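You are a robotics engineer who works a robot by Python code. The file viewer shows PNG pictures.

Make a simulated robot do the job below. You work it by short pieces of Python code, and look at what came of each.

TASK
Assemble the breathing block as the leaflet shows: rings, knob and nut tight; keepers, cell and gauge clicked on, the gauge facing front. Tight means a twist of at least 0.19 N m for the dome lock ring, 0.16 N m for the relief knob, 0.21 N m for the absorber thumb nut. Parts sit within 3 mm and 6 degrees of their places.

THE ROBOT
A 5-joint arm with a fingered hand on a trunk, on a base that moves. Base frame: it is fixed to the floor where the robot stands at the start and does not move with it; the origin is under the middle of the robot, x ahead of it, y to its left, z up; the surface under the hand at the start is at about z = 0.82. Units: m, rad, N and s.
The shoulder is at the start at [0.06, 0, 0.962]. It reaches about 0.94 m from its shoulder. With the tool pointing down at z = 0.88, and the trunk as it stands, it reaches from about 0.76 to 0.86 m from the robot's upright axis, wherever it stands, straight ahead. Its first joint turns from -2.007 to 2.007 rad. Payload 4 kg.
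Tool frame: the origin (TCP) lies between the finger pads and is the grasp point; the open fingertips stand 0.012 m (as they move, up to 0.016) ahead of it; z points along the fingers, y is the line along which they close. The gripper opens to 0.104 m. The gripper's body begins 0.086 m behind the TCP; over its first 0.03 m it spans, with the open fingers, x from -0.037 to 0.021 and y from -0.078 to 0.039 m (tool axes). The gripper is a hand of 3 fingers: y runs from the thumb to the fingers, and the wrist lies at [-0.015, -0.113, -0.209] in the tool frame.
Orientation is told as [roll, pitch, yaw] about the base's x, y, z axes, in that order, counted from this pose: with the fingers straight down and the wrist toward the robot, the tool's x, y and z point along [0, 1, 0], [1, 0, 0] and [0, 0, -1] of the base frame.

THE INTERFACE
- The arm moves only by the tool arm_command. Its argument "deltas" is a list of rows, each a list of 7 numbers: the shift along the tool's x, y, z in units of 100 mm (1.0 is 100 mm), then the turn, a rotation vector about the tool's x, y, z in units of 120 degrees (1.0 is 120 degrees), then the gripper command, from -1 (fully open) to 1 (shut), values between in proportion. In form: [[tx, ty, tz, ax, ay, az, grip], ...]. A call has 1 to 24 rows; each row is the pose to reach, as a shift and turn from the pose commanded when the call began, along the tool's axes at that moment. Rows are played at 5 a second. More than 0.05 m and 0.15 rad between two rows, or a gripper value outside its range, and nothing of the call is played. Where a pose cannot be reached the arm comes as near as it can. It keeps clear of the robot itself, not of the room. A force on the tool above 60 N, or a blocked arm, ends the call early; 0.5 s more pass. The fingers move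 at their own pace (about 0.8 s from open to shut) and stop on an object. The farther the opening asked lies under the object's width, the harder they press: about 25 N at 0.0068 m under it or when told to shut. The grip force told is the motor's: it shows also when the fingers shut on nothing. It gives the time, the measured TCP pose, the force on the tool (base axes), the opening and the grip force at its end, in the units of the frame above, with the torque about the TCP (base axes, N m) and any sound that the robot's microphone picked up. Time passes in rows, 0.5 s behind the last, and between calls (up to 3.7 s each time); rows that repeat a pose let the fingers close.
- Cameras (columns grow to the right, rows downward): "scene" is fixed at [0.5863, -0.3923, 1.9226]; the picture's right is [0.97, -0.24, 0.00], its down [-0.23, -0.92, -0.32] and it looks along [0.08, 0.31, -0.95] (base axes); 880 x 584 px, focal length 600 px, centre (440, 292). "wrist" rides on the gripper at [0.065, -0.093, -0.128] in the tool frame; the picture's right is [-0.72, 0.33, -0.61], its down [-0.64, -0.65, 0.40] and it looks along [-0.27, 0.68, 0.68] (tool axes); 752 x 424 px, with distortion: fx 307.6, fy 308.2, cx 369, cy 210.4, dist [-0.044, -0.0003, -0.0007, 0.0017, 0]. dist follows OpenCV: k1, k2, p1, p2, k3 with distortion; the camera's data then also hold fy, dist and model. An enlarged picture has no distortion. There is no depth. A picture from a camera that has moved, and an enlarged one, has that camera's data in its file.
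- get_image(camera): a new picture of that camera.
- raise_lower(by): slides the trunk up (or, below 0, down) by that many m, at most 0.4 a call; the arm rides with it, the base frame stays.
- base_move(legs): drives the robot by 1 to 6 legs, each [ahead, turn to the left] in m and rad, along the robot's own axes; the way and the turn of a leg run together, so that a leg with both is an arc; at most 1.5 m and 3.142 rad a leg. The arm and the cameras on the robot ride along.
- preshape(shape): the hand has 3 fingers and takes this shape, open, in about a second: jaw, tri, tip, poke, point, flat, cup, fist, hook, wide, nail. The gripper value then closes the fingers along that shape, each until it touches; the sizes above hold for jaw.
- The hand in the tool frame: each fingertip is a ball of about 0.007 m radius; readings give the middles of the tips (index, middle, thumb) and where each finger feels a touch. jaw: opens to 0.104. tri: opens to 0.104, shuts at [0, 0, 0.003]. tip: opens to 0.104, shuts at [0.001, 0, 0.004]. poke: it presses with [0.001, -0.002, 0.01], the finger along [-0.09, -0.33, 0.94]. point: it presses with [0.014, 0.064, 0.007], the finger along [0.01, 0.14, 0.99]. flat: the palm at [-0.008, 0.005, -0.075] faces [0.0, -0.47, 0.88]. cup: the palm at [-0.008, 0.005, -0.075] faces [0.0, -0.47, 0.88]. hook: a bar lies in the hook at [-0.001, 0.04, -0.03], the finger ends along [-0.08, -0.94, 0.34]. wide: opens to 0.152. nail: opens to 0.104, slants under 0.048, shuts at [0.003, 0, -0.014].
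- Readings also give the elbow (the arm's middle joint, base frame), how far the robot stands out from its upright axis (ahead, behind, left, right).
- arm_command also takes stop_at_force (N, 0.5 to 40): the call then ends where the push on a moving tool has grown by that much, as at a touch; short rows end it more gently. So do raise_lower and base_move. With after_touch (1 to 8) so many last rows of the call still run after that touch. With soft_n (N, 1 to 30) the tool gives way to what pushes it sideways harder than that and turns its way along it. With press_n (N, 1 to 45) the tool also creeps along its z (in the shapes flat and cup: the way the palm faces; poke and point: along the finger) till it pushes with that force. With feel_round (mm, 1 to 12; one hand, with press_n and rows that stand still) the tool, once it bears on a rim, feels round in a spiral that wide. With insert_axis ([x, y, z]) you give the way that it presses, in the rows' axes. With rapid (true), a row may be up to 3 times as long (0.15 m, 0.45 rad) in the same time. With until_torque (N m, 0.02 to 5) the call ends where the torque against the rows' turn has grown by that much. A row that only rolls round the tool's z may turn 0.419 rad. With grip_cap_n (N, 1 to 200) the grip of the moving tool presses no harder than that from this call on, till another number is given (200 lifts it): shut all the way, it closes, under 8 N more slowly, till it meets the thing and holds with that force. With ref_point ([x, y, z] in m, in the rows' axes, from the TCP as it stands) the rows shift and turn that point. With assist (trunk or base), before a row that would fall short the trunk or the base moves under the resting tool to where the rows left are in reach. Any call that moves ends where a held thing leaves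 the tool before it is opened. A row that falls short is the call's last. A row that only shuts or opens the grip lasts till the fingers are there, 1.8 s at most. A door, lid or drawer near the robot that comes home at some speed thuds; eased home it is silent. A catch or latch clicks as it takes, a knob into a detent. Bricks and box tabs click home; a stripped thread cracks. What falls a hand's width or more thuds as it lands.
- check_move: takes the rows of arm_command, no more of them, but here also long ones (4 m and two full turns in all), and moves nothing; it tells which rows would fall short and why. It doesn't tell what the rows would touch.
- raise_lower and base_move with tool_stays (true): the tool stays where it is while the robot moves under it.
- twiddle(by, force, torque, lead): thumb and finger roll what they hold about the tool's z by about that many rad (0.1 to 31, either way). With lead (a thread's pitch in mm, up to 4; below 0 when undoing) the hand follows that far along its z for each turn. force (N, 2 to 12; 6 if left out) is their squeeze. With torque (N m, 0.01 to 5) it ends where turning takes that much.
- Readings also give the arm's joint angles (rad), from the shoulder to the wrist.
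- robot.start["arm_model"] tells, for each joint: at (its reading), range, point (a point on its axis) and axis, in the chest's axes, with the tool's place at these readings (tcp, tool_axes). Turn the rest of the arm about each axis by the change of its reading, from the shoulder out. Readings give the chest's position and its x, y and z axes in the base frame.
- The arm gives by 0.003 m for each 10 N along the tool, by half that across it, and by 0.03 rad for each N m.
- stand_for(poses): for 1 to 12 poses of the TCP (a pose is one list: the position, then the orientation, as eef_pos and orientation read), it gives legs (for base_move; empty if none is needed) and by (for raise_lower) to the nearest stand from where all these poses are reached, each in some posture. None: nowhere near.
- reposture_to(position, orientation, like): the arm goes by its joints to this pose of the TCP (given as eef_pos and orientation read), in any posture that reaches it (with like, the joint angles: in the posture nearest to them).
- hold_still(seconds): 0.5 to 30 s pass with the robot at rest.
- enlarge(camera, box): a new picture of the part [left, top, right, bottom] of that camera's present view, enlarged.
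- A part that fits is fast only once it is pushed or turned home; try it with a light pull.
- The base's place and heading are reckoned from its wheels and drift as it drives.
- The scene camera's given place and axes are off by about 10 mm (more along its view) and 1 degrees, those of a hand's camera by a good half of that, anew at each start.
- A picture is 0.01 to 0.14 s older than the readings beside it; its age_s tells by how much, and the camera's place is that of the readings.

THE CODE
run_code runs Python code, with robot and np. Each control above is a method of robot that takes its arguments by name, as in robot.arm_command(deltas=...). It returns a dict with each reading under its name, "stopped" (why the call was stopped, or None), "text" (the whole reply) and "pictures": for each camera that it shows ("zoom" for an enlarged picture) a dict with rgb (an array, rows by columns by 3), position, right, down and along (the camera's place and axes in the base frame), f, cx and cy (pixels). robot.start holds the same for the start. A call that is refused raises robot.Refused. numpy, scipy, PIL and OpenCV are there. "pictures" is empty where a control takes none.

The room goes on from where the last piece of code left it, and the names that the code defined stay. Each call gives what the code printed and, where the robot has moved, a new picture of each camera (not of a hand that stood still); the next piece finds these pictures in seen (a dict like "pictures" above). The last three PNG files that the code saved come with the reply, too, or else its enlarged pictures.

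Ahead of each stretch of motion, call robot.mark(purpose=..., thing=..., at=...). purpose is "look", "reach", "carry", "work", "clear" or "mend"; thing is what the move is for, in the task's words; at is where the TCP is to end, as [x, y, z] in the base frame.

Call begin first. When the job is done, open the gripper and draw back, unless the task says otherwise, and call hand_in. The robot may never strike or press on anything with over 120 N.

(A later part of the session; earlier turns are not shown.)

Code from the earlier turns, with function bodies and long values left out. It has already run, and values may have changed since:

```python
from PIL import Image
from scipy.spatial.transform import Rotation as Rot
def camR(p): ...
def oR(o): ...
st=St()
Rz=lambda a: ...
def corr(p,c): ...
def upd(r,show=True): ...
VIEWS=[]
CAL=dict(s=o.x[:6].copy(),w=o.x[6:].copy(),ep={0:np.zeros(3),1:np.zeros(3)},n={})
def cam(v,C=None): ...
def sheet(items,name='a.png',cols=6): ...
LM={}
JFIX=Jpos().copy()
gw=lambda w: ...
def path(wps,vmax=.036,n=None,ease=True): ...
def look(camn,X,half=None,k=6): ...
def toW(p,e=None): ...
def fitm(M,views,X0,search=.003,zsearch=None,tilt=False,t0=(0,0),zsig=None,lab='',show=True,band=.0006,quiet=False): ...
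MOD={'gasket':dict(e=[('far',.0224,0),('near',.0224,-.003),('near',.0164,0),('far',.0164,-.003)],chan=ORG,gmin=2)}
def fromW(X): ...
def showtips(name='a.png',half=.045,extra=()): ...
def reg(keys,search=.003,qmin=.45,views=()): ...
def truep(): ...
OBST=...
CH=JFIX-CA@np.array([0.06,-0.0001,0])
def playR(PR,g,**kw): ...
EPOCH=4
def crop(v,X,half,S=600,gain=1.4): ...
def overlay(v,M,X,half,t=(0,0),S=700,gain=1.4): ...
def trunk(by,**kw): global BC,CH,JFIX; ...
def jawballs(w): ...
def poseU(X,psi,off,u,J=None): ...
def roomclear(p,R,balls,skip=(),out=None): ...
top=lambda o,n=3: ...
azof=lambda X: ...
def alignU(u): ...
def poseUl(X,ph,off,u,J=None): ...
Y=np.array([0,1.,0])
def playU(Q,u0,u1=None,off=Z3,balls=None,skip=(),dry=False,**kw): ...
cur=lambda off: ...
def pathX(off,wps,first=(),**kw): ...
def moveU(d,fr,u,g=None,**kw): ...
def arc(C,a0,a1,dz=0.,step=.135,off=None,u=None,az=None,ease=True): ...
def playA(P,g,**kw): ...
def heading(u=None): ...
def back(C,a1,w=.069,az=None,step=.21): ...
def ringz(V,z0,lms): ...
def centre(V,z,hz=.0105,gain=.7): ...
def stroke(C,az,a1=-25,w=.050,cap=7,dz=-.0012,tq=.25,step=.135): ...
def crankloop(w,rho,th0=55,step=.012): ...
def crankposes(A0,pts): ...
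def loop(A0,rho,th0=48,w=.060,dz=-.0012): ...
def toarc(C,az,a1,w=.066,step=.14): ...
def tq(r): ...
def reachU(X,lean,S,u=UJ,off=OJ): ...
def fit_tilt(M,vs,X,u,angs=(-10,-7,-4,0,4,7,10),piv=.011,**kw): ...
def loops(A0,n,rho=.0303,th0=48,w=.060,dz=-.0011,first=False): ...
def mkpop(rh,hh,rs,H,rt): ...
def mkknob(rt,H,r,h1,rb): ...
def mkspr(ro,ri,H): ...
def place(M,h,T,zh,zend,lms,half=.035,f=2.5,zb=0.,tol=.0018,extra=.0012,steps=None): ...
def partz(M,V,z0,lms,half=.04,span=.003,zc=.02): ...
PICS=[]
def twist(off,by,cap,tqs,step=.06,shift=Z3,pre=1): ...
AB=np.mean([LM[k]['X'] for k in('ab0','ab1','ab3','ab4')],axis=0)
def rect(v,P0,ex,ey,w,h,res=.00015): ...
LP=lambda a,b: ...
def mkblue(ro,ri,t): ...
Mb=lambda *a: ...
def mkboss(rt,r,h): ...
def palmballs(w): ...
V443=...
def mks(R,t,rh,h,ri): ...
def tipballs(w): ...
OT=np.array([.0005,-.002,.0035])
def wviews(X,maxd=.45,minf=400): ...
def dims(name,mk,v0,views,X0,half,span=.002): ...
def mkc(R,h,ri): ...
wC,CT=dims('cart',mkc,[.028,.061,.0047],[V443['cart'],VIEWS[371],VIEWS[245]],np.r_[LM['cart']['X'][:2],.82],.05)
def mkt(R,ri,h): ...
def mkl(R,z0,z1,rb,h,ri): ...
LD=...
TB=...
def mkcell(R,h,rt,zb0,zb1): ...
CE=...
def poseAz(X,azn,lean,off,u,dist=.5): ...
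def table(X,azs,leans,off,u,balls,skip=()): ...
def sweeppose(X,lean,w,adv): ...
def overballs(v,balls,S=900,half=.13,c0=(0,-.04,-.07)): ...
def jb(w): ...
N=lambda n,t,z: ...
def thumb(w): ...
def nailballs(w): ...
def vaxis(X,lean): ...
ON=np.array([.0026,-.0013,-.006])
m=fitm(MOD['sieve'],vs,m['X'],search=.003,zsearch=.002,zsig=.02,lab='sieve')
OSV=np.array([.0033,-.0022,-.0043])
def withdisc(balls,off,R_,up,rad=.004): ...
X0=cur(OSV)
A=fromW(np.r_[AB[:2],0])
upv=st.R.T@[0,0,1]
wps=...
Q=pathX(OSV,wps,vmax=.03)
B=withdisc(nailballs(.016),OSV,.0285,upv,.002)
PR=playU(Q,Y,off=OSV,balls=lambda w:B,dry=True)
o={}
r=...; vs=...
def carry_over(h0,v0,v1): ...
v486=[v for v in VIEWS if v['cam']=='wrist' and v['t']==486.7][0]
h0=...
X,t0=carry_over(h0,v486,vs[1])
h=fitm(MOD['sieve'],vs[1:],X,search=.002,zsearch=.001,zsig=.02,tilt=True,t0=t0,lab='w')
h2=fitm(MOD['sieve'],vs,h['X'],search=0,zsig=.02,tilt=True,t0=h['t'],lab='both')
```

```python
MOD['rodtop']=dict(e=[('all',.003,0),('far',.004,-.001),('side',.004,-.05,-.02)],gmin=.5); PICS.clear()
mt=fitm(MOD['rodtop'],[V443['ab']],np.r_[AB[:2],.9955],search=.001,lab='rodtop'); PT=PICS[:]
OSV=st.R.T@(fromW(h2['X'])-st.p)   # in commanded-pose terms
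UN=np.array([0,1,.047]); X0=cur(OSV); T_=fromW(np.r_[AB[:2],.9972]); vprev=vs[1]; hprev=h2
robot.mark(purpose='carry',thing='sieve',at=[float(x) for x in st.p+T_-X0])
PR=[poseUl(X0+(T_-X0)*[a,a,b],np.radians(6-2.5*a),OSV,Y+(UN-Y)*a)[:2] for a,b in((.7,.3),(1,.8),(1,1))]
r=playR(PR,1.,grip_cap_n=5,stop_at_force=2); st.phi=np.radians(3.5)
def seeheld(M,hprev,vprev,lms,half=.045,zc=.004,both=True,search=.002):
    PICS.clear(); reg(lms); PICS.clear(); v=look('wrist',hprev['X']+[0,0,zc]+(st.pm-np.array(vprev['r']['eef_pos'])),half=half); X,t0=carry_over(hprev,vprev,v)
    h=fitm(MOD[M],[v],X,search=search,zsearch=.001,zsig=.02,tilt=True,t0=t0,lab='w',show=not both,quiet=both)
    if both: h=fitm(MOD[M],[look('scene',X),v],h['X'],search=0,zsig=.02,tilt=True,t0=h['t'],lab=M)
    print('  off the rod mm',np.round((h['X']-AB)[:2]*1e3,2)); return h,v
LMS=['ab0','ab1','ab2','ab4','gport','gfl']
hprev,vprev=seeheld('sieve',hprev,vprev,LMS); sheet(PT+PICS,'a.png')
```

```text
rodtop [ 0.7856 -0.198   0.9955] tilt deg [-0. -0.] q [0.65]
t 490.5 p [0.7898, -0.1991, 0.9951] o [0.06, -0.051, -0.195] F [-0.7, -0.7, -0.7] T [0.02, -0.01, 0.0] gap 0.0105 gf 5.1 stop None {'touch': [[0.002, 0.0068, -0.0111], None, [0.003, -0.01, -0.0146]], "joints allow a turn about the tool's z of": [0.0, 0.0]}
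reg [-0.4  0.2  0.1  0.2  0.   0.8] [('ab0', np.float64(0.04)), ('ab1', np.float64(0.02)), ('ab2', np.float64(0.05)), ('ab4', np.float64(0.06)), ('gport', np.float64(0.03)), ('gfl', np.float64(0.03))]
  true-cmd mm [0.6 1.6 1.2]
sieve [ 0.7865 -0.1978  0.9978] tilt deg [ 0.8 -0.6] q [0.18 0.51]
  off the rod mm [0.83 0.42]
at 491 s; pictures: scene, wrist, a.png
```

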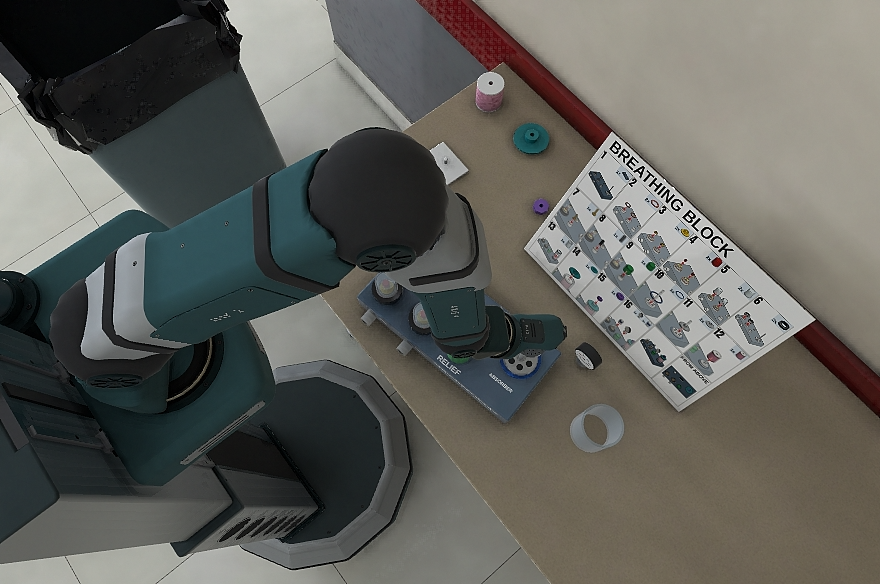

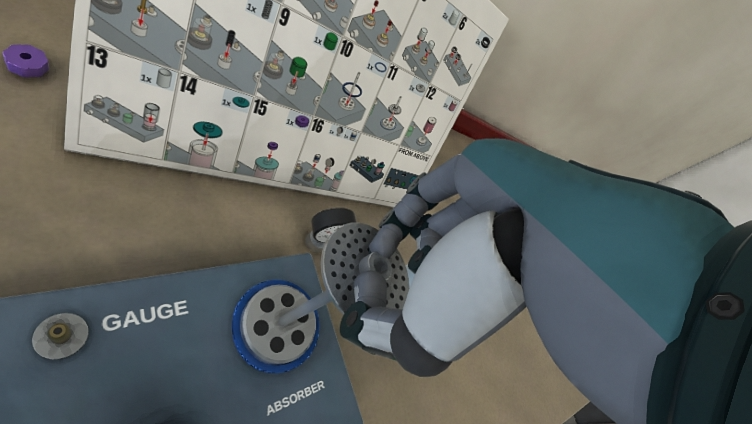

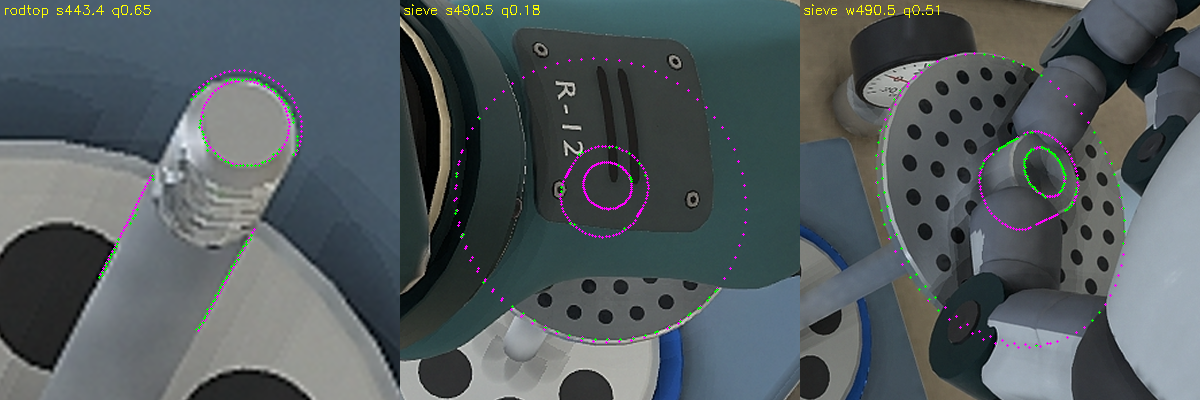

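```python
d=np.r_[(AB-hprev['X'])[:2],0]*.85; p0=st.p.copy(); R=st.R.copy()
robot.mark(purpose='carry',thing='sieve',at=[float(x) for x in p0-[0,0,.022]])
r=playR([(p0+d-[0,0,z],R) for z in(.001,.003,.006,.011,.017,.022)],1.,grip_cap_n=5,stop_at_force=2); print(r['fingertips'])
hprev,vprev=seeheld('sieve',hprev,vprev,LMS); sheet(PICS+[('w',crop(vprev,hprev['X']+[0,0,.012],.025,S=400))],'a.png')
```

```text
t 492.2 p [0.7897, -0.1992, 0.972] o [0.058, -0.051, -0.195] F [1.0, 0.1, -0.7] T [-0.01, 0.0, 0.0] gap 0.0121 gf 2.8 stop None {'touch': [[0.0019, 0.0044, -0.0116], None, [0.0037, -0.0118, -0.0149]], "joints allow a turn about the tool's z of": [0.0, 0.0]}
[[0.0028, 0.0099, -0.0139], [-0.0096, -0.0026, -0.0537], [0.0033, -0.0177, -0.0148]]
reg [-0.   0.6 -0.7 -0.2 -0.1  2.1] [('ab0', np.float64(0.03)), ('ab1', np.float64(0.04)), ('ab2', np.float64(0.04)), ('ab4', np.float64(0.05)), ('gport', np.float64(0.05)), ('gfl', np.float64(0.04))]
  true-cmd mm [ 1.6  2.3 -0.7]
sieve [ 0.7868 -0.1996  0.9745] tilt deg [ 0.1 -3. ] q [0.11 0.4 ]
  off the rod mm [ 1.15 -1.36]
at 492 s; pictures: scene, wrist, a.png
```

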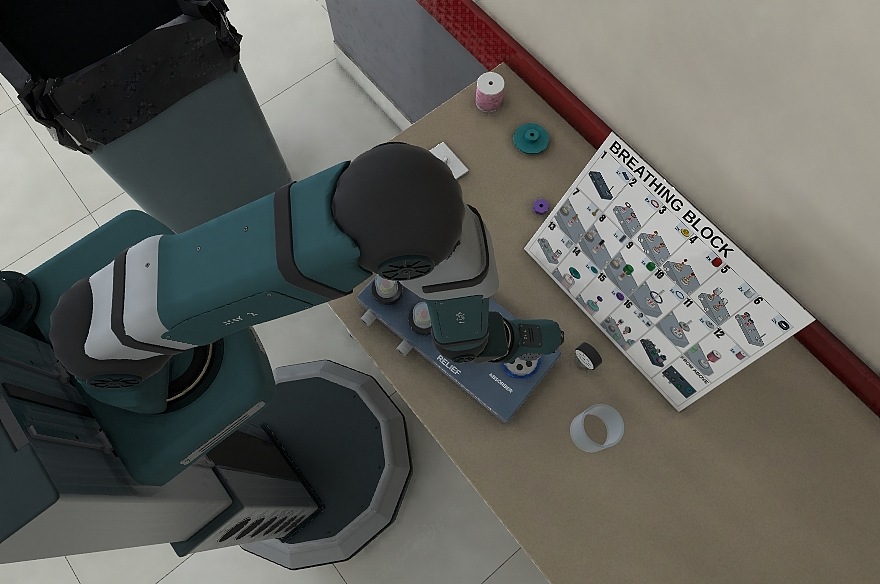

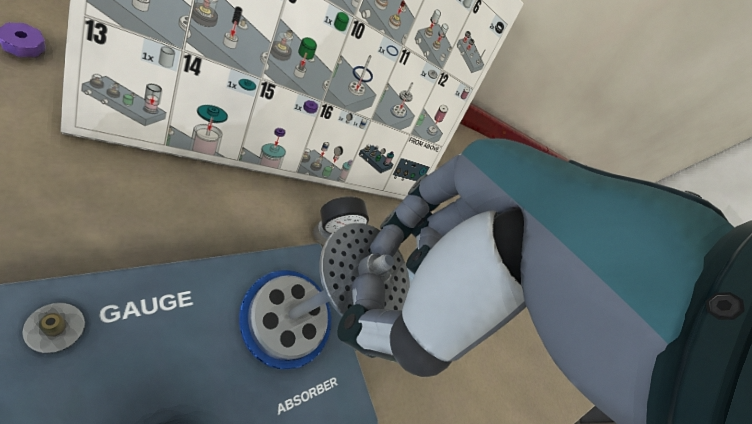

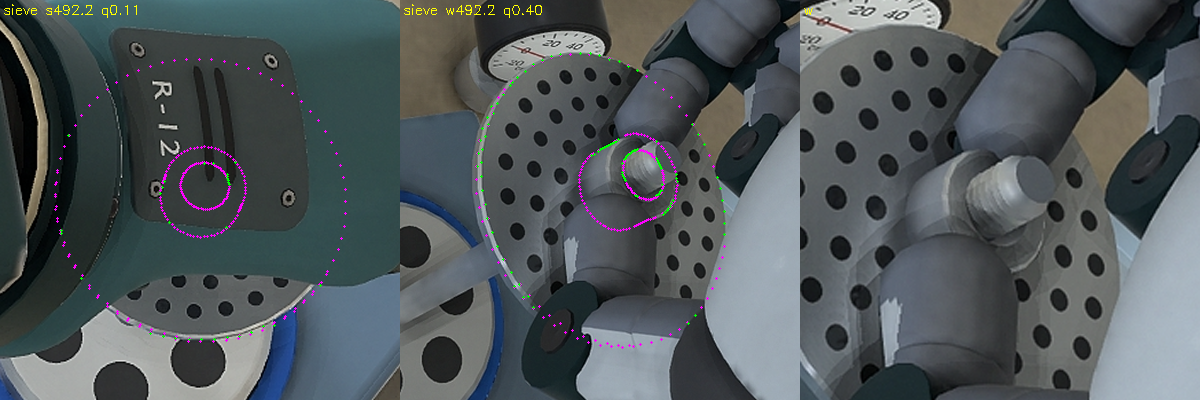

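```python
OH=np.array([.0032,-.0022,-.013]); real=toW(truep()+st.Rm@OH)[0]; print('pinch - rod mm',(real-AB)[:2]*1e3,real[2])
XH=cur(OH)+np.r_[(AB-real)[:2]*.8,0]; dzp=real[2]-hprev['X'][2]; print(dzp)
Q=[(XH-[0,0,hprev['X'][2]-z],np.radians(l),1.) for z,l in((.968,5),(.957,7),(.946,9),(.937,13),(.931,17),(.924,20),(.912,20),(.900,20),(.890,20),(.8835,20),(.881,20))]
PR=playU(Q,UN,off=OH,dry=True); B=[b for b in nailballs(.016) if b[0] not in('itip','ttip')]
for (X,l,g),(p,R) in zip(Q,PR): print(round(X[2],3),round(np.degrees(l)),top(roomclear(p,R,B,('boss','blue')),3))
robot.mark(purpose='carry',thing='sieve',at=[float(x) for x in PR[-1][0]])
r=playU(Q,UN,off=OH,grip_cap_n=5,stop_at_force=3); print(r['fingertips'])
PICS.clear(); reg(['gport','gfl','cellfl','cellport']); PICS.clear(); X=np.r_[AB[:2],.8805]; v=look('wrist',X+[0,0,.004],half=.045); h=fitm(MOD['sieve'],[v],X,search=.002,zsearch=.003,zsig=.02,tilt=True,lab='w'); sheet(PICS+[('w',crop(v,X,.05,S=400))],'a.png')
```

```text
pinch - rod mm [1.0838 0.4848] 0.9843417338016082
0.009855518956132459
0.979 5 [(0.007, 'rod', 'mtip'), (0.078, 'relief', 't2'), (0.107, 'block', 't2')]
0.968 7 [(0.007, 'rod', 'mtip'), (0.069, 'relief', 't2'), (0.096, 'block', 't2')]
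0.957 9 [(0.008, 'rod', 'mtip'), (0.062, 'relief', 't2'), (0.084, 'block', 't2')]
0.948 13 [(0.009, 'rod', 'mtip'), (0.056, 'relief', 't2'), (0.075, 'block', 't2')]
0.942 17 [(0.01, 'rod', 'mtip'), (0.052, 'relief', 't2'), (0.069, 'block', 't2')]
0.935 20 [(0.011, 'rod', 'p1'), (0.049, 'relief', 't2'), (0.061, 'block', 't2')]
0.923 20 [(0.007, 'rod', 'p1'), (0.043, 'relief', 't3'), (0.049, 'block', 't2')]
0.911 20 [(0.007, 'rod', 'p1'), (0.036, 'relief', 't3'), (0.037, 'block', 't2')]
0.901 20 [(0.007, 'rod', 'p1'), (0.027, 'block', 't2'), (0.033, 'relief', 't4')]
0.894 20 [(0.007, 'rod', 'p1'), (0.021, 'block', 't2'), (0.028, 'relief', 't4')]
0.892 20 [(0.007, 'rod', 'p1'), (0.018, 'block', 't2'), (0.026, 'relief', 't4')]
t 496.6 p [0.7893, -0.1967, 0.8776] o [0.346, -0.047, -0.544] F [0.7, -1.2, 1.0] T [0.02, 0.06, 0.02] gap 0.0113 gf 2.5 stop None {'touch': [[0.0026, 0.0051, -0.0123], None, [0.0018, -0.0128, -0.0127]], "joints allow a turn about the tool's z of": [0.0, 0.0]}
   read-cmd mm [ 1.2  1.9 -0.7]
   touch [[0.0026, 0.0051, -0.0123], None, [0.0018, -0.0128, -0.0127]] 
[[0.0033, 0.0107, -0.0141], [-0.0096, -0.0026, -0.0537], [0.0033, -0.0177, -0.0148]]
reg [0. 0. 0. 0. 0. 0.] []
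  true-cmd mm [ 1.2  1.9 -0.7]
w [ 0.7841 -0.1979  0.8829] tilt deg [ 1.9 -0.9] q [0.42]
at 497 s; pictures: scene, wrist, a.png
```

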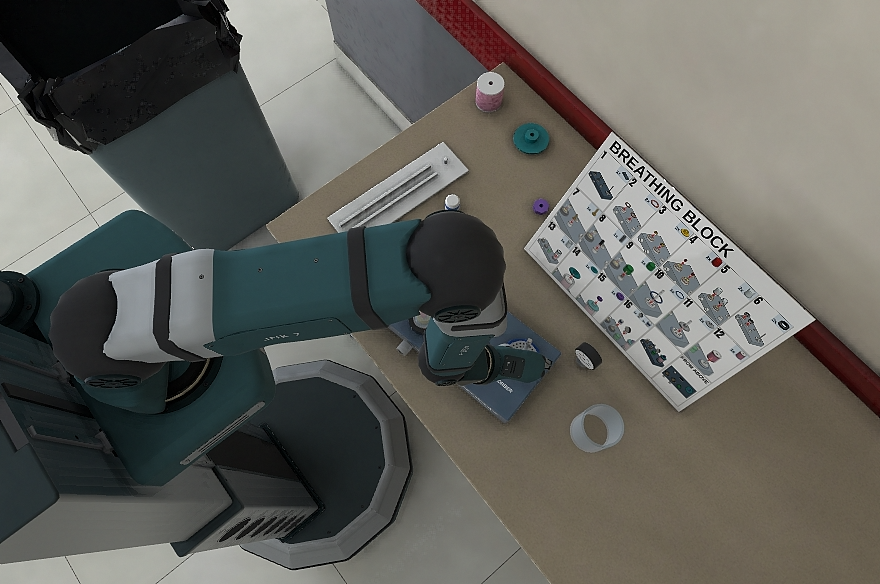

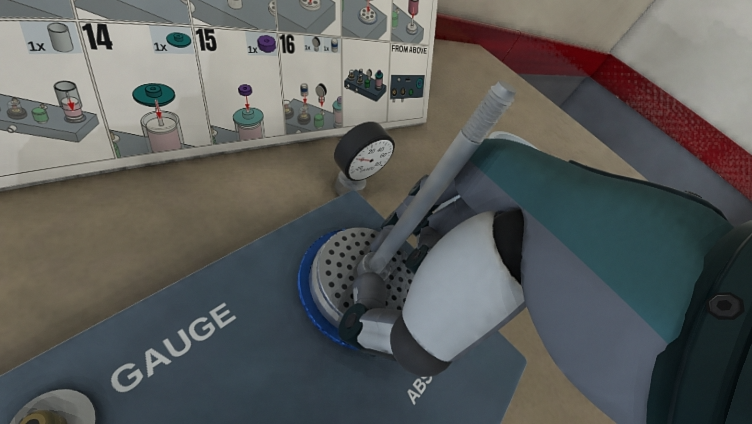

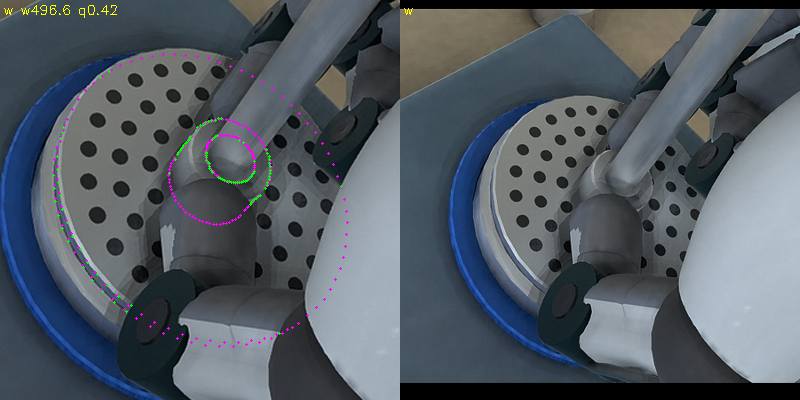

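```python
OC=np.array([-.0012,-.0005,.0035])
def okS(X,lean,off,u=Y): return ''.join('#' if reachU(X,lean,S,u,off)[0] else '.' for S in SS)
SS=np.arange(1.10,1.48,.02); print('S      ',' '*14,''.join(str(int(round(S*100))%10) for S in SS),SS[[0,-1]])
for nm,X,l,off in(('cart',CT+[0,0,.046],-10,OC),('cart up',CT+[0,0,.10],-10,OC),('cart over rod',np.r_[AB[:2],1.06],-10,OC),('cart on',np.r_[AB[:2],.938],-10,OC),('tube',TB+[0,0,.076],-10,OC),('tube over rod',np.r_[AB[:2],1.09],-10,OC),('tube on',np.r_[AB[:2],.949],-10,OC),
   ('lid nail',LD+[0,0,.011],4,ON),('lid nail',LD+[0,0,.011],-10,ON),('lid tip',LD+[0,0,.019],-10,OT),('lid tip',LD+[0,0,.019],0,OT),('lid jaw',LD+[0,0,.019],-10,OC),('lid over',np.r_[AB[:2],1.03],0,OT),('nut',OBST['nut'][0]*[1,1,0]+[0,0,.83],0,OT),('nut on',np.r_[AB[:2],.99],0,OT),('nut on',np.r_[AB[:2],.99],25,OT),('nut on',np.r_[AB[:2],.99],-25,OT),
   ('gauge',OBST['gauge'][0],-25,OT),('gport',LM['gport']['X']+[0,0,.035],-20,OT),('cell',CE+[0,0,.025],-10,OT),('cellport',LM['cellport']['X']+[0,0,.015],-10,OT)):
    print(f'{nm:15s}{l:5d}  ',okS(X,l,off))
```

```text
S                      0246802468024680246 [1.1  1.46]
cart             -10   ######.............
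cart up          -10   ########...........
cart over rod    -10   ###################
cart on          -10   ###################
tube             -10   ###################
tube over rod    -10   ###################
tube on          -10   ###################
lid nail           4   #########..........
lid nail         -10   #########..........
lid tip          -10   #########..........
lid tip            0   #########..........
lid jaw          -10   ##########.........
lid over           0   ###################
nut                0   ###################
nut on             0   ###################
nut on            25   ###################
nut on           -25   ###################
gauge            -25   ###################
gport            -20   ###################
cell             -10   ###################
cellport         -10   ###################
at 497 s; pictures: none, as the robot has not moved
```

```python
XH=cur(OH); XC=fromW(CT)+[0,0,.061+.022+.18]
p0,g0=st.p.copy(),st.g
Q0=[(XH+[0,0,z],st.phi,gw(.028)) for z in(-.001,-.001,.003)]
st.p=Q0[-1][0]; st.g=gw(.028)
Q1=path([(XH+[0,-.002,.07],20,None),(XH+[0,0,.145],14,None),(XH*.6+XC*.4+[0,0,.10],2,None),(XC,-10,None)],vmax=.04); st.p,st.g=p0,g0
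Q=Q0+Q1
PR=[poseUl(X,ph,OH+(OC-OH)*np.clip((i-10)/(len(Q)-11),0,1),UN+(Y-UN)*np.clip((i-8)/8,0,1))[:2] for i,(X,ph,g) in enumerate(Q)]; o={}
for p,R in PR: roomclear(p,R,nailballs(.028),('boss','blue'),o)
print(len(Q),top(o,4))
if top(o,1)[0][0]>=.005:
    robot.mark(purpose='clear',thing='sieve',at=[float(x) for x in PR[8][0]])
    n1=9; r=playR(PR[:24],[q[2] for q in Q[:24]],grip_cap_n=5) if False else None
    robot.mark(purpose='reach',thing='absorber cartridge',at=[float(x) for x in PR[-1][0]-[0,0,.18]])
    r=playR(PR,[q[2] for q in Q]); st.phi=Q[-1][1]
    if r is not None and not r['stopped']:
        r=upd(robot.preshape(shape='jaw')); st.g=-1.
        r=trunk(-.18)
```

```text
25 [(0.007, 'rod', 'p1'), (0.008, 'block', 'ttip'), (0.026, 'relief', 't4'), (0.058, 'gauge', 'i2')]
t 502.6 p [0.8949, 0.3761, 1.0845] o [-0.166, 0.0, 0.954] F [-0.1, 0.2, -0.1] T [-0.03, -0.03, 0.02] gap 0.0305 gf 0.0 stop None {"joints allow a turn about the tool's z of": [0.0, 0.0]}
t 503.2 p [0.8976, 0.3911, 1.0861] o [-0.178, 0.002, 0.982] F [0.3, -0.6, -0.7] T [-0.05, -0.04, 0.04] gap 0.0305 gf 0.1 stop None {"joints allow a turn about the tool's z of": [0.0, 0.0]}
t 504.1 p [0.8977, 0.3898, 1.0853] o [-0.173, 0.002, 0.979] F [-1.1, -0.3, 0.5] T [-0.01, 0.01, 0.02] gap 0.0935 gf 0.1 stop None {}
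t 507.1 p [0.8976, 0.391, 0.9062] o [-0.173, 0.002, 0.979] F [0.2, 0.1, -0.8] T [0.0, 0.01, -0.04] gap 0.1003 gf 0.0 stop None {}
shoulder 1.1761 read-cmd mm [-2.9  3.4 -3.6]
at 507 s; pictures: scene, wrist
```

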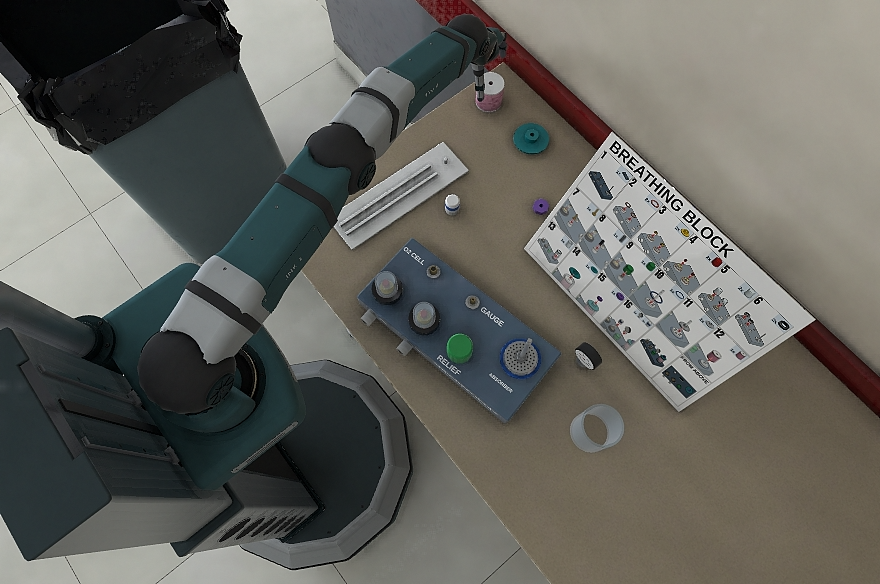

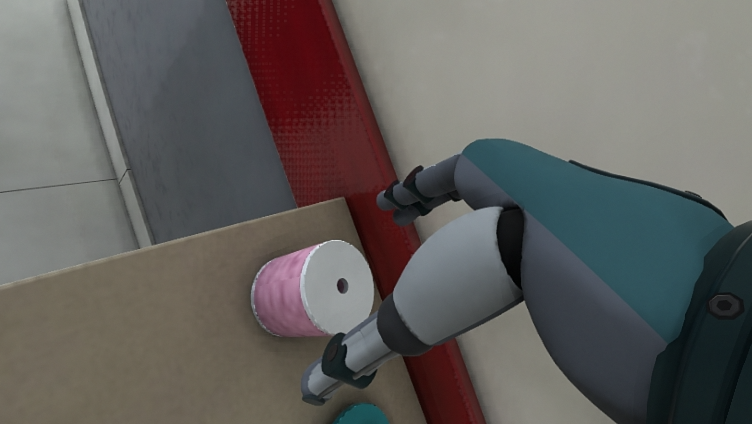

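```python
dz_=1.1728-CH[2]; CH=CH+[0,0,dz_]; JFIX=JFIX+[0,0,dz_]; st.p=st.p+[0,0,dz_]; print(st.r['chest position'],(st.pm-st.p)*1e3,np.degrees(Rot.from_matrix(st.Rm@st.R.T).as_rotvec()),st.r['joint angles'])
PICS.clear(); v=look('scene',np.r_[AB[:2],.885]); V507=v
for z in(.880,): ms=fitm(MOD['sieve'],[v],np.r_[AB[:2],z],search=.002,lab='sieve on'); print((ms['X']-AB)*1e3)
OBST['sieveon']=(AB.copy(),.0285,.892)
vs=[look('scene',CT+[0,0,.03]),look('wrist',CT+[0,0,.03],half=.055)]
ms=fitm(MOD['cart'],vs[:1],CT,search=.002,lab='cart s'); mw=fitm(MOD['cart'],vs[1:],CT,search=.005,zsearch=.003,zsig=.02,lab='cart w')
print('in tool',st.Rm.T@(fromW(mw['X']+[0,0,.046])-st.pm)); sheet(PICS,'a.png'); vv=showtips('b.png',half=.08)
```

```text
[0.2593, -0.1844, 1.1761] [-2.9329  3.4048 -0.2525] [-0.0457  0.137   0.3292] [-0.321, 1.384, 0.0, 0.536, 0.0, 0.559, -0.286]
sieve on [ 0.7854 -0.1975  0.88  ] tilt deg [-0. -0.] q [0.5]
[-0.3054  0.7028  0.1988]
cart s [0.9059 0.3832 0.8202] tilt deg [-0.  0.] q [0.66]
cart w [0.907  0.3834 0.8195] tilt deg [0. 0.] q [0.78]
in tool [ 0.0003 -0.0009  0.0412]
at 507 s; pictures: a.png, b.png
```

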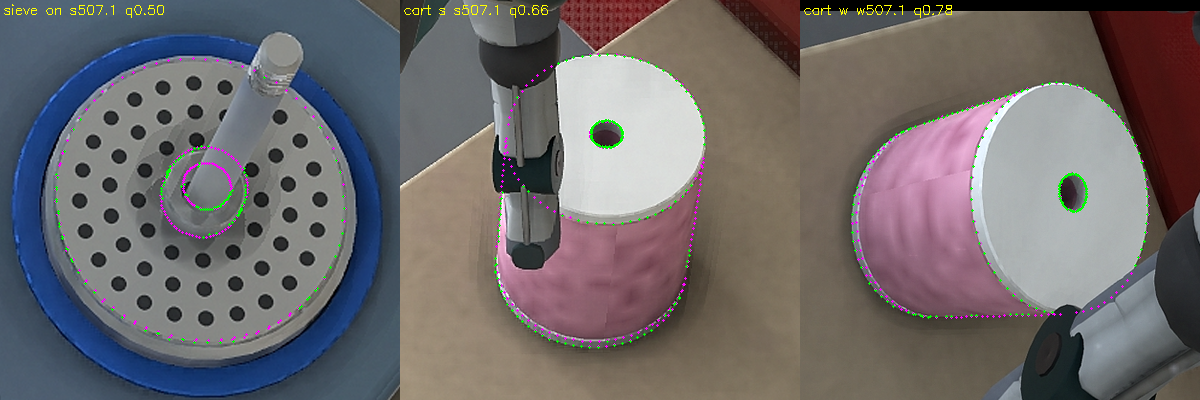

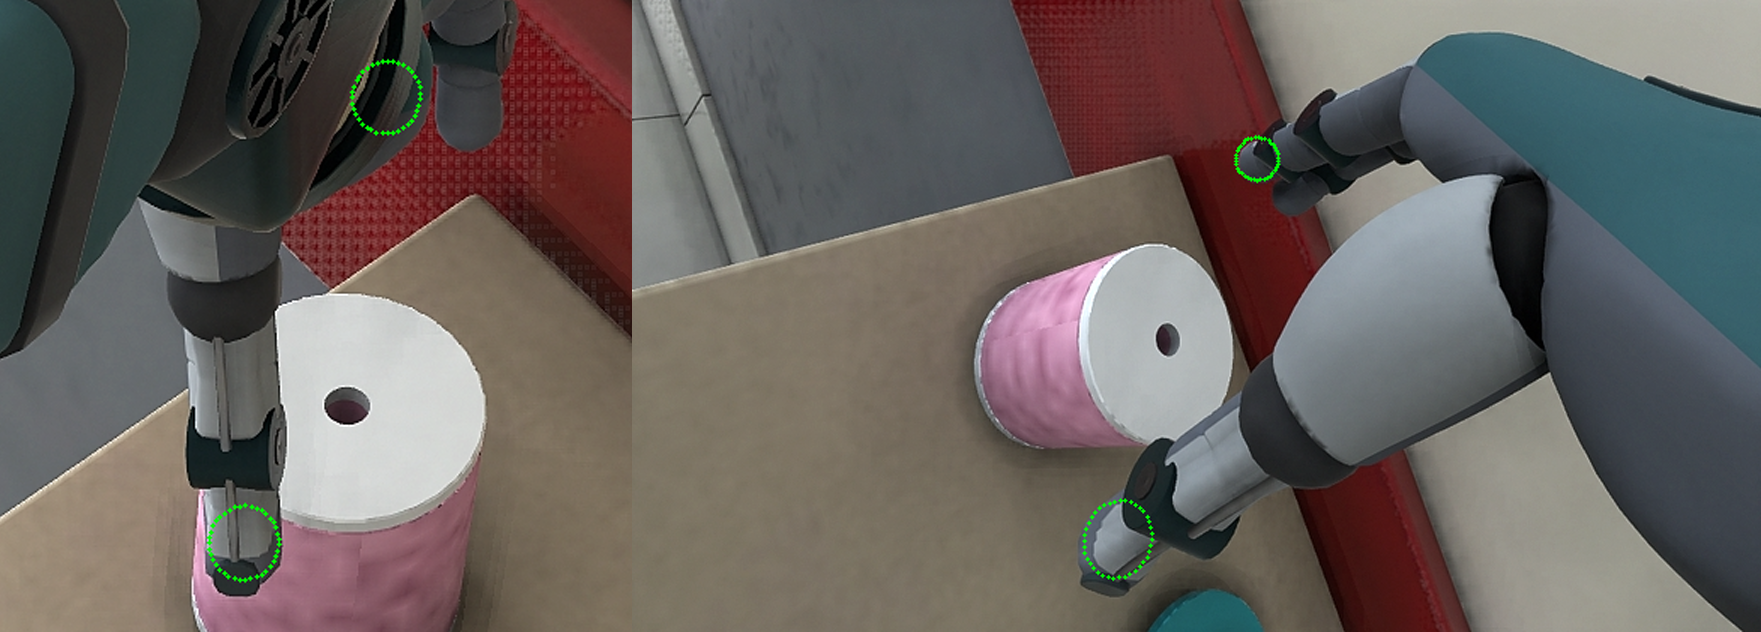

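```python
d=fromW(mw['X']+[0,0,.046])-(st.pm+st.Rm@OC); print(d*1e3); X0=cur(OC)
robot.mark(purpose='reach',thing='absorber cartridge',at=[float(x) for x in st.p+d])
Q=[(X0+d*[a,a,b],st.phi,gw(w)) for a,b,w in((.5,.15,.094),(1,.45,.084),(1,.75,.076),(1,.93,.072),(1,1,.072))]
r=playU(Q,Y,off=OC,grip_cap_n=10); print(r['fingertips'])
PICS.clear(); v=look('wrist',CT+[0,0,.03],half=.055); mw=fitm(MOD['cart'],[v],mw['X'],search=.004,zsearch=.002,zsig=.02,lab='cart w')
print('in tool',st.Rm.T@(fromW(mw['X']+[0,0,.046])-st.pm)); vv=showtips('b.png',half=.06); sheet(PICS,'a.png')
```

```text
[  3.9412  -3.1638 -37.4151]
t 508.5 p [0.9017, 0.3871, 0.8696] o [-0.178, 0.002, 0.976] F [-0.7, -0.6, -0.4] T [-0.04, 0.04, -0.01] gap 0.0731 gf 0.0 stop None {"joints allow a turn about the tool's z of": [0.0, 0.0]}
   read-cmd mm [-2.8  2.7  0.6]
   touch None 
[[0.0054, 0.0417, 0.0037], [-0.0114, 0.0437, 0.004], [-0.0008, -0.045, 0.0029]]
cart w [0.9043 0.384  0.8204] tilt deg [0. 0.] q [0.72]
in tool [ 0.0018 -0.001   0.0029]
at 509 s; pictures: scene, wrist, b.png, a.png
```

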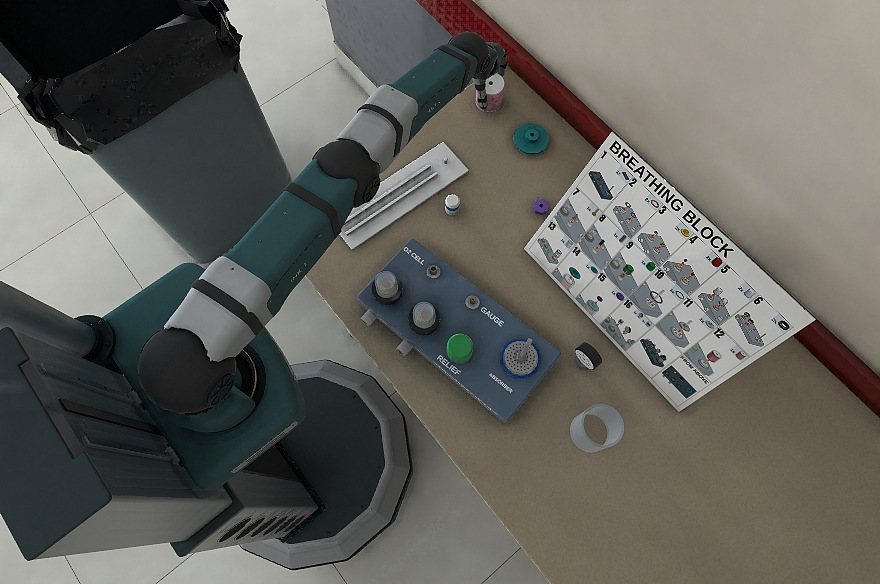

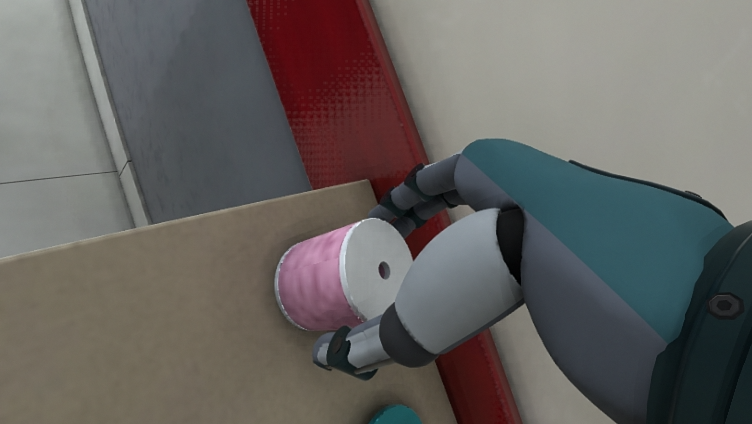

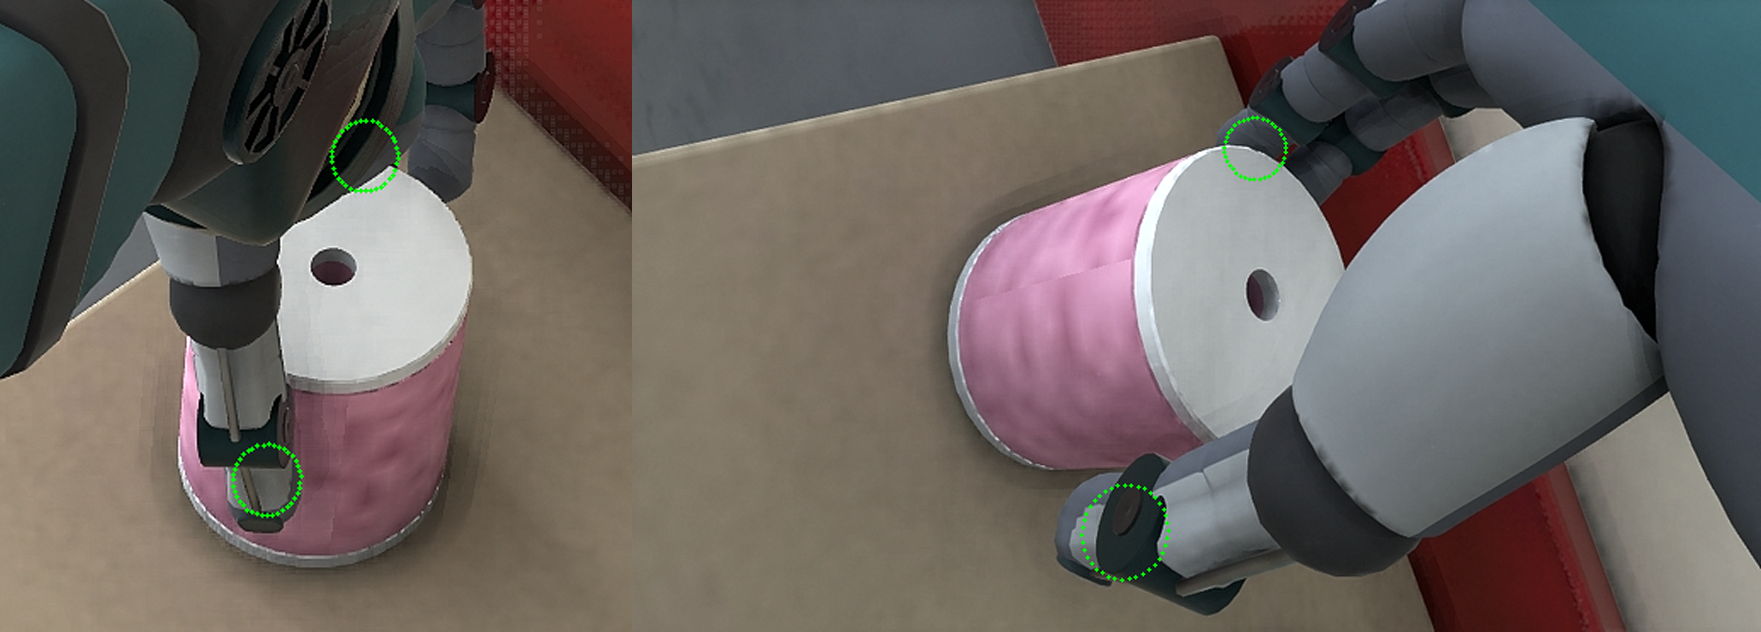

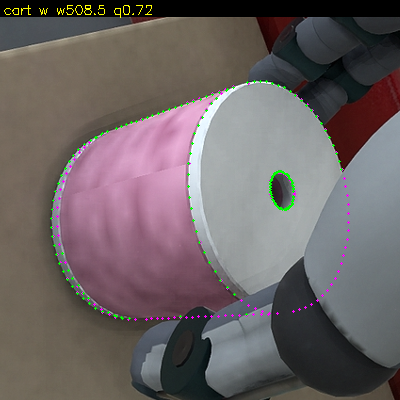

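```python
Rs=[];Ps=[];done=set()
C0_=dict(CAL); C0_['n']={}
for v_ in VIEWS:
    if v_['cam']=='wrist' and v_['t'] not in done:
        done.add(v_['t']); q=corr({k:v_[k] for k in('position','right','down','along','f','cx','cy')},CAL['w']); R_=oR(v_['r']['orientation']); Rs.append(R_.T@camR(q)); Ps.append(R_.T@(q['position']-np.array(v_['r']['eef_pos'])))
Ps=np.array(Ps); print(len(Ps),np.median(Ps,0),Ps.std(0)); rv=Rot.from_matrix(np.array(Rs)); print(np.degrees((rv*rv.mean().inv()).as_rotvec().std(0)))
print(np.round((Ps[-14:]-np.median(Ps,0))*1e3,1))
```

```text
150 [ 0.0692 -0.0922 -0.1317] [0.0009 0.001  0.0008]
[0.0767 0.0846 0.0797]
[[ 0.2  0.8 -0.1]
 [-1.1  0.7 -1.8]
 [-0.3  0.2  0.1]
 [ 2.6  0.2  0. ]
 [-0.3 -0.1 -1. ]
 [ 0.4  0.  -0.1]
 [-0.3 -0.7  0.8]
 [ 1.   0.6 -0.6]
 [-2.3 -2.2  0. ]
 [ 0.3  0.3  1. ]
 [-0.9  0.1 -0.9]
 [-1.   0.1 -1.7]
 [-1.3  0.3  0.2]
 [ 0.7 -0.   0.5]]
at 509 s; pictures: none, as the robot has not moved
```

```python
PCT=np.median(Ps,0); RCT=rv.mean().as_matrix()
def toolpose(v):
    c=cam(v); R=camR(c)@RCT.T; return c['position']-R@PCT,R      # world frame
def intool(v,X): p,R=toolpose(v); return R.T@(np.array(X)-p)
it=intool(v,mw['X']+[0,0,.046]); print(it)
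d=st.R@(it-OC); d[2]=0; print(d*1e3); X0=cur(OC)+d
robot.mark(purpose='carry',thing='absorber cartridge',at=[float(x) for x in st.p+d+[0,0,.025]])
r=playU([(X0,st.phi,gw(.066)),(X0,st.phi,1.),(X0,st.phi,1.)],Y,off=OC,grip_cap_n=10); print(r['fingertips'])
if r.get('touch') and r['touch'][2]:
    r=playU([(X0+[0,0,z],st.phi,1.) for z in(.003,.012,.025,.025)],Y,off=OC,grip_cap_n=10); print(r['fingertips'],r.get('mean force'))
    PICS.clear(); X=CT+[0,0,.025]; vs=[look('scene',X+[0,0,.03]),look('wrist',X+[0,0,.03],half=.055)]
    hw=fitm(MOD['cart'],vs[1:],X,search=.005,zsearch=.003,zsig=.02,tilt=True,lab='w'); hs=fitm(MOD['cart'],vs[:1],X,search=.004,tilt=True,lab='s')
    print('bottom in tool',intool(vs[1],hw['X'])); sheet(PICS,'a.png'); hprev,vprev=hw,vs[1]
```

```text
[ 0.0008 -0.001   0.0022]
[-2.047   0.8453  0.    ]
t 510.2 p [0.8994, 0.3882, 0.8689] o [-0.177, 0.002, 0.976] F [0.1, 0.0, -0.1] T [-0.01, 0.02, 0.04] gap 0.0503 gf 9.6 stop None {'mean force': [-0.19, -0.25, 0.23], 'touch': [[0.004, 0.0256, 0.0035], [-0.0098, 0.0262, 0.0038], [-0.0001, -0.03, 0.0033]], "joints allow a turn about the tool's z of": [0.0, 0.0]}
   read-cmd mm [-3.   2.9 -0.1]
   touch [[0.004, 0.0256, 0.0035], [-0.0098, 0.0262, 0.0038], [-0.0001, -0.03, 0.0033]] 
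[[0.0062, 0.0316, 0.0037], [-0.0109, 0.0312, 0.0037], [-0.0004, -0.0348, 0.0027]]
t 511.5 p [0.8996, 0.3883, 0.8946] o [-0.177, 0.002, 0.976] F [0.4, 0.3, -0.1] T [0.0, -0.01, -0.01] gap 0.0488 gf 9.5 stop None {'touch': [[0.0042, 0.027, 0.0039], [-0.01, 0.026, 0.0046], [0.0008, -0.029, 0.0026]], "joints allow a turn about the tool's z of": [0.0, 0.0]}
   read-cmd mm [-2.8  3.   0.6]
   touch [[0.0042, 0.027, 0.0039], [-0.01, 0.026, 0.0046], [0.0008, -0.029, 0.0026]] 
[[0.0062, 0.0316, 0.0037], [-0.0109, 0.0312, 0.0037], [0.001, -0.0353, 0.0034]] None
w [0.9042 0.3824 0.8459] tilt deg [-0.2  0.1] q [0.67]
s [0.9053 0.3821 0.8452] tilt deg [-0.5  0. ] q [0.64]
bottom in tool [ 0.0064 -0.0019  0.0479]
at 511 s; pictures: scene, wrist, a.png
```

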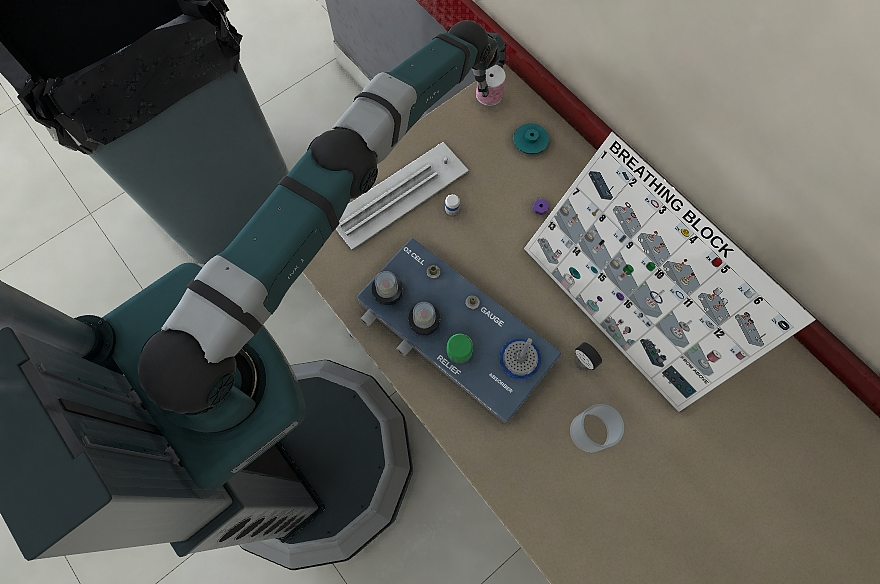

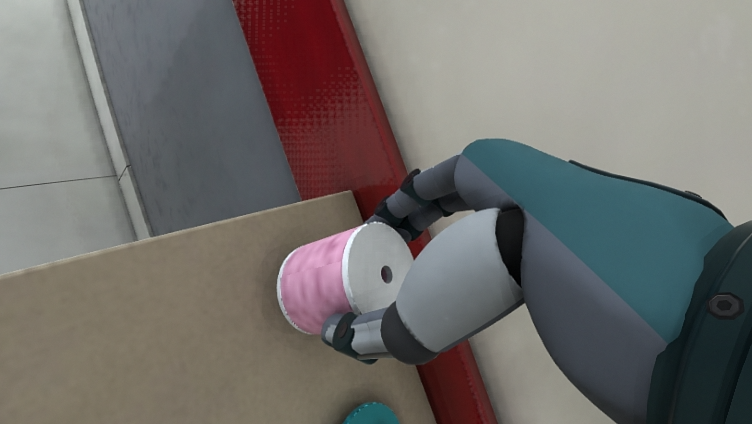

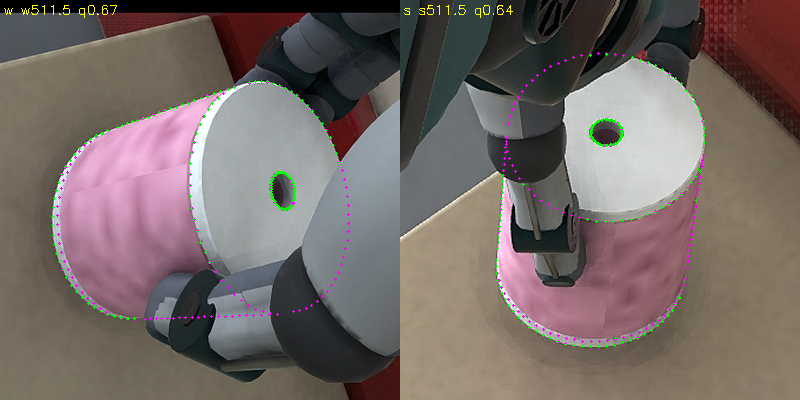

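```python
def resync(a):
    st.p=JFIX+Rz(a)@(st.p-JFIX); st.R=Rz(a)@st.R
resync(.0050); print((st.pm-st.p)*1e3); del OBST['cart']
OK_=intool(vprev,hprev['X']); X0=cur(OK_); A=fromW(np.r_[AB[:2],0]); upv=st.R.T@[0,0,1]
wps=[(X0+[-.01,-.03,.06],None,None),(np.r_[(X0*.17+A*.83)[:2],1.013],None,None),(np.r_[A[:2],1.016],None,None),(np.r_[A[:2],1.0035],None,None)]
Q=pathX(OK_,wps,vmax=.042); B=withdisc(jb(.058),OK_,.029,upv,.002)
PR=playU(Q,Y,off=OK_,balls=lambda w:B,skip=('table',),dry=True); o={}
for p,R in PR: roomclear(p,R,B,('table',),o)
if top(o,1)[0][0]>.006:
    robot.mark(purpose='carry',thing='absorber cartridge',at=[float(x) for x in PR[-1][0]])
    r=playU(Q,Y,off=OK_,grip_cap_n=10); print(r['fingertips'])
def carry_over(h0,v0,v1):
    p0_,Ra=toolpose(v0); p1_,Rb=toolpose(v1); D=Rb@Ra.T; a=D@Rot.from_rotvec([*h0['t'],0]).as_matrix()[:,2]; return p1_+D@(h0['X']-p0_),np.array([-a[1],a[0]])
def seeheld(M,hprev,vprev,lms,half=.045,zc=.004,both=True,search=.002,T=None,keep=False):
    PICS.clear(); reg(lms)
    if not keep: PICS.clear()
    Xg=toW(truep()+st.Rm@intool(vprev,hprev['X']))[0]; v=look('wrist',Xg+[0,0,zc],half=half); X,t0=carry_over(hprev,vprev,v)
    h=fitm(MOD[M],[v],X,search=search,zsearch=.001,zsig=.02,tilt=True,t0=t0,lab='w',show=not both)
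    if both: h=fitm(MOD[M],[look('scene',X+[0,0,zc]),v],h['X'],search=0,zsig=.02,tilt=True,t0=h['t'],lab=M)
    print('  off the target mm',np.round((h['X']-(AB if T is None else T))[:2]*1e3,2)); return h,v
LM['bluefl']=dict(X=np.r_[AB[:2],.870],M='blue',r=.03)
hprev,vprev=seeheld('cart',hprev,vprev,['gport','gfl','cellport','cellfl'],half=.06,zc=.03,keep=True); sheet(PICS,'a.png',cols=5)
```

```text
[-0.0979  0.0904  0.5627]
18 rows, clear [(0.008, 'rod', 'part'), (0.067, 'lid', 'part'), (0.077, 'leaflet', 'part'), (0.078, 'wall', 'mpip')]
t 515.6 p [0.7899, -0.194, 1.0523] o [-0.179, -0.003, 0.149] F [-0.3, -0.4, -1.7] T [-0.01, -0.01, -0.01] gap 0.0487 gf 10.1 stop None {'touch': [[0.0034, 0.0257, 0.0052], [-0.0106, 0.026, 0.0043], [0.0006, -0.029, 0.0025]], "joints allow a turn about the tool's z of": [0.0, 0.0]}
   read-cmd mm [ 2.1 -0.1  0.5]
   touch [[0.0034, 0.0257, 0.0052], [-0.0106, 0.026, 0.0043], [0.0006, -0.029, 0.0025]] 
[[0.0063, 0.03, 0.0046], [-0.0109, 0.0312, 0.0037], [0.001, -0.0353, 0.0034]]
reg [-0.6  0.8  0.   0.5  0.5  0.1] [('gport', np.float64(0.04)), ('gfl', np.float64(0.04))]
  true-cmd mm [1.5 0.7 0.6]
w [ 0.7864 -0.1998  1.0032] tilt deg [-0.4 -0.1] q [0.67]
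cart [ 0.7863 -0.1998  1.0034] tilt deg [-0.6 -0.1] q [0.6  0.67]
  off the target mm [ 0.69 -1.61]
at 516 s; pictures: scene, wrist, a.png
```

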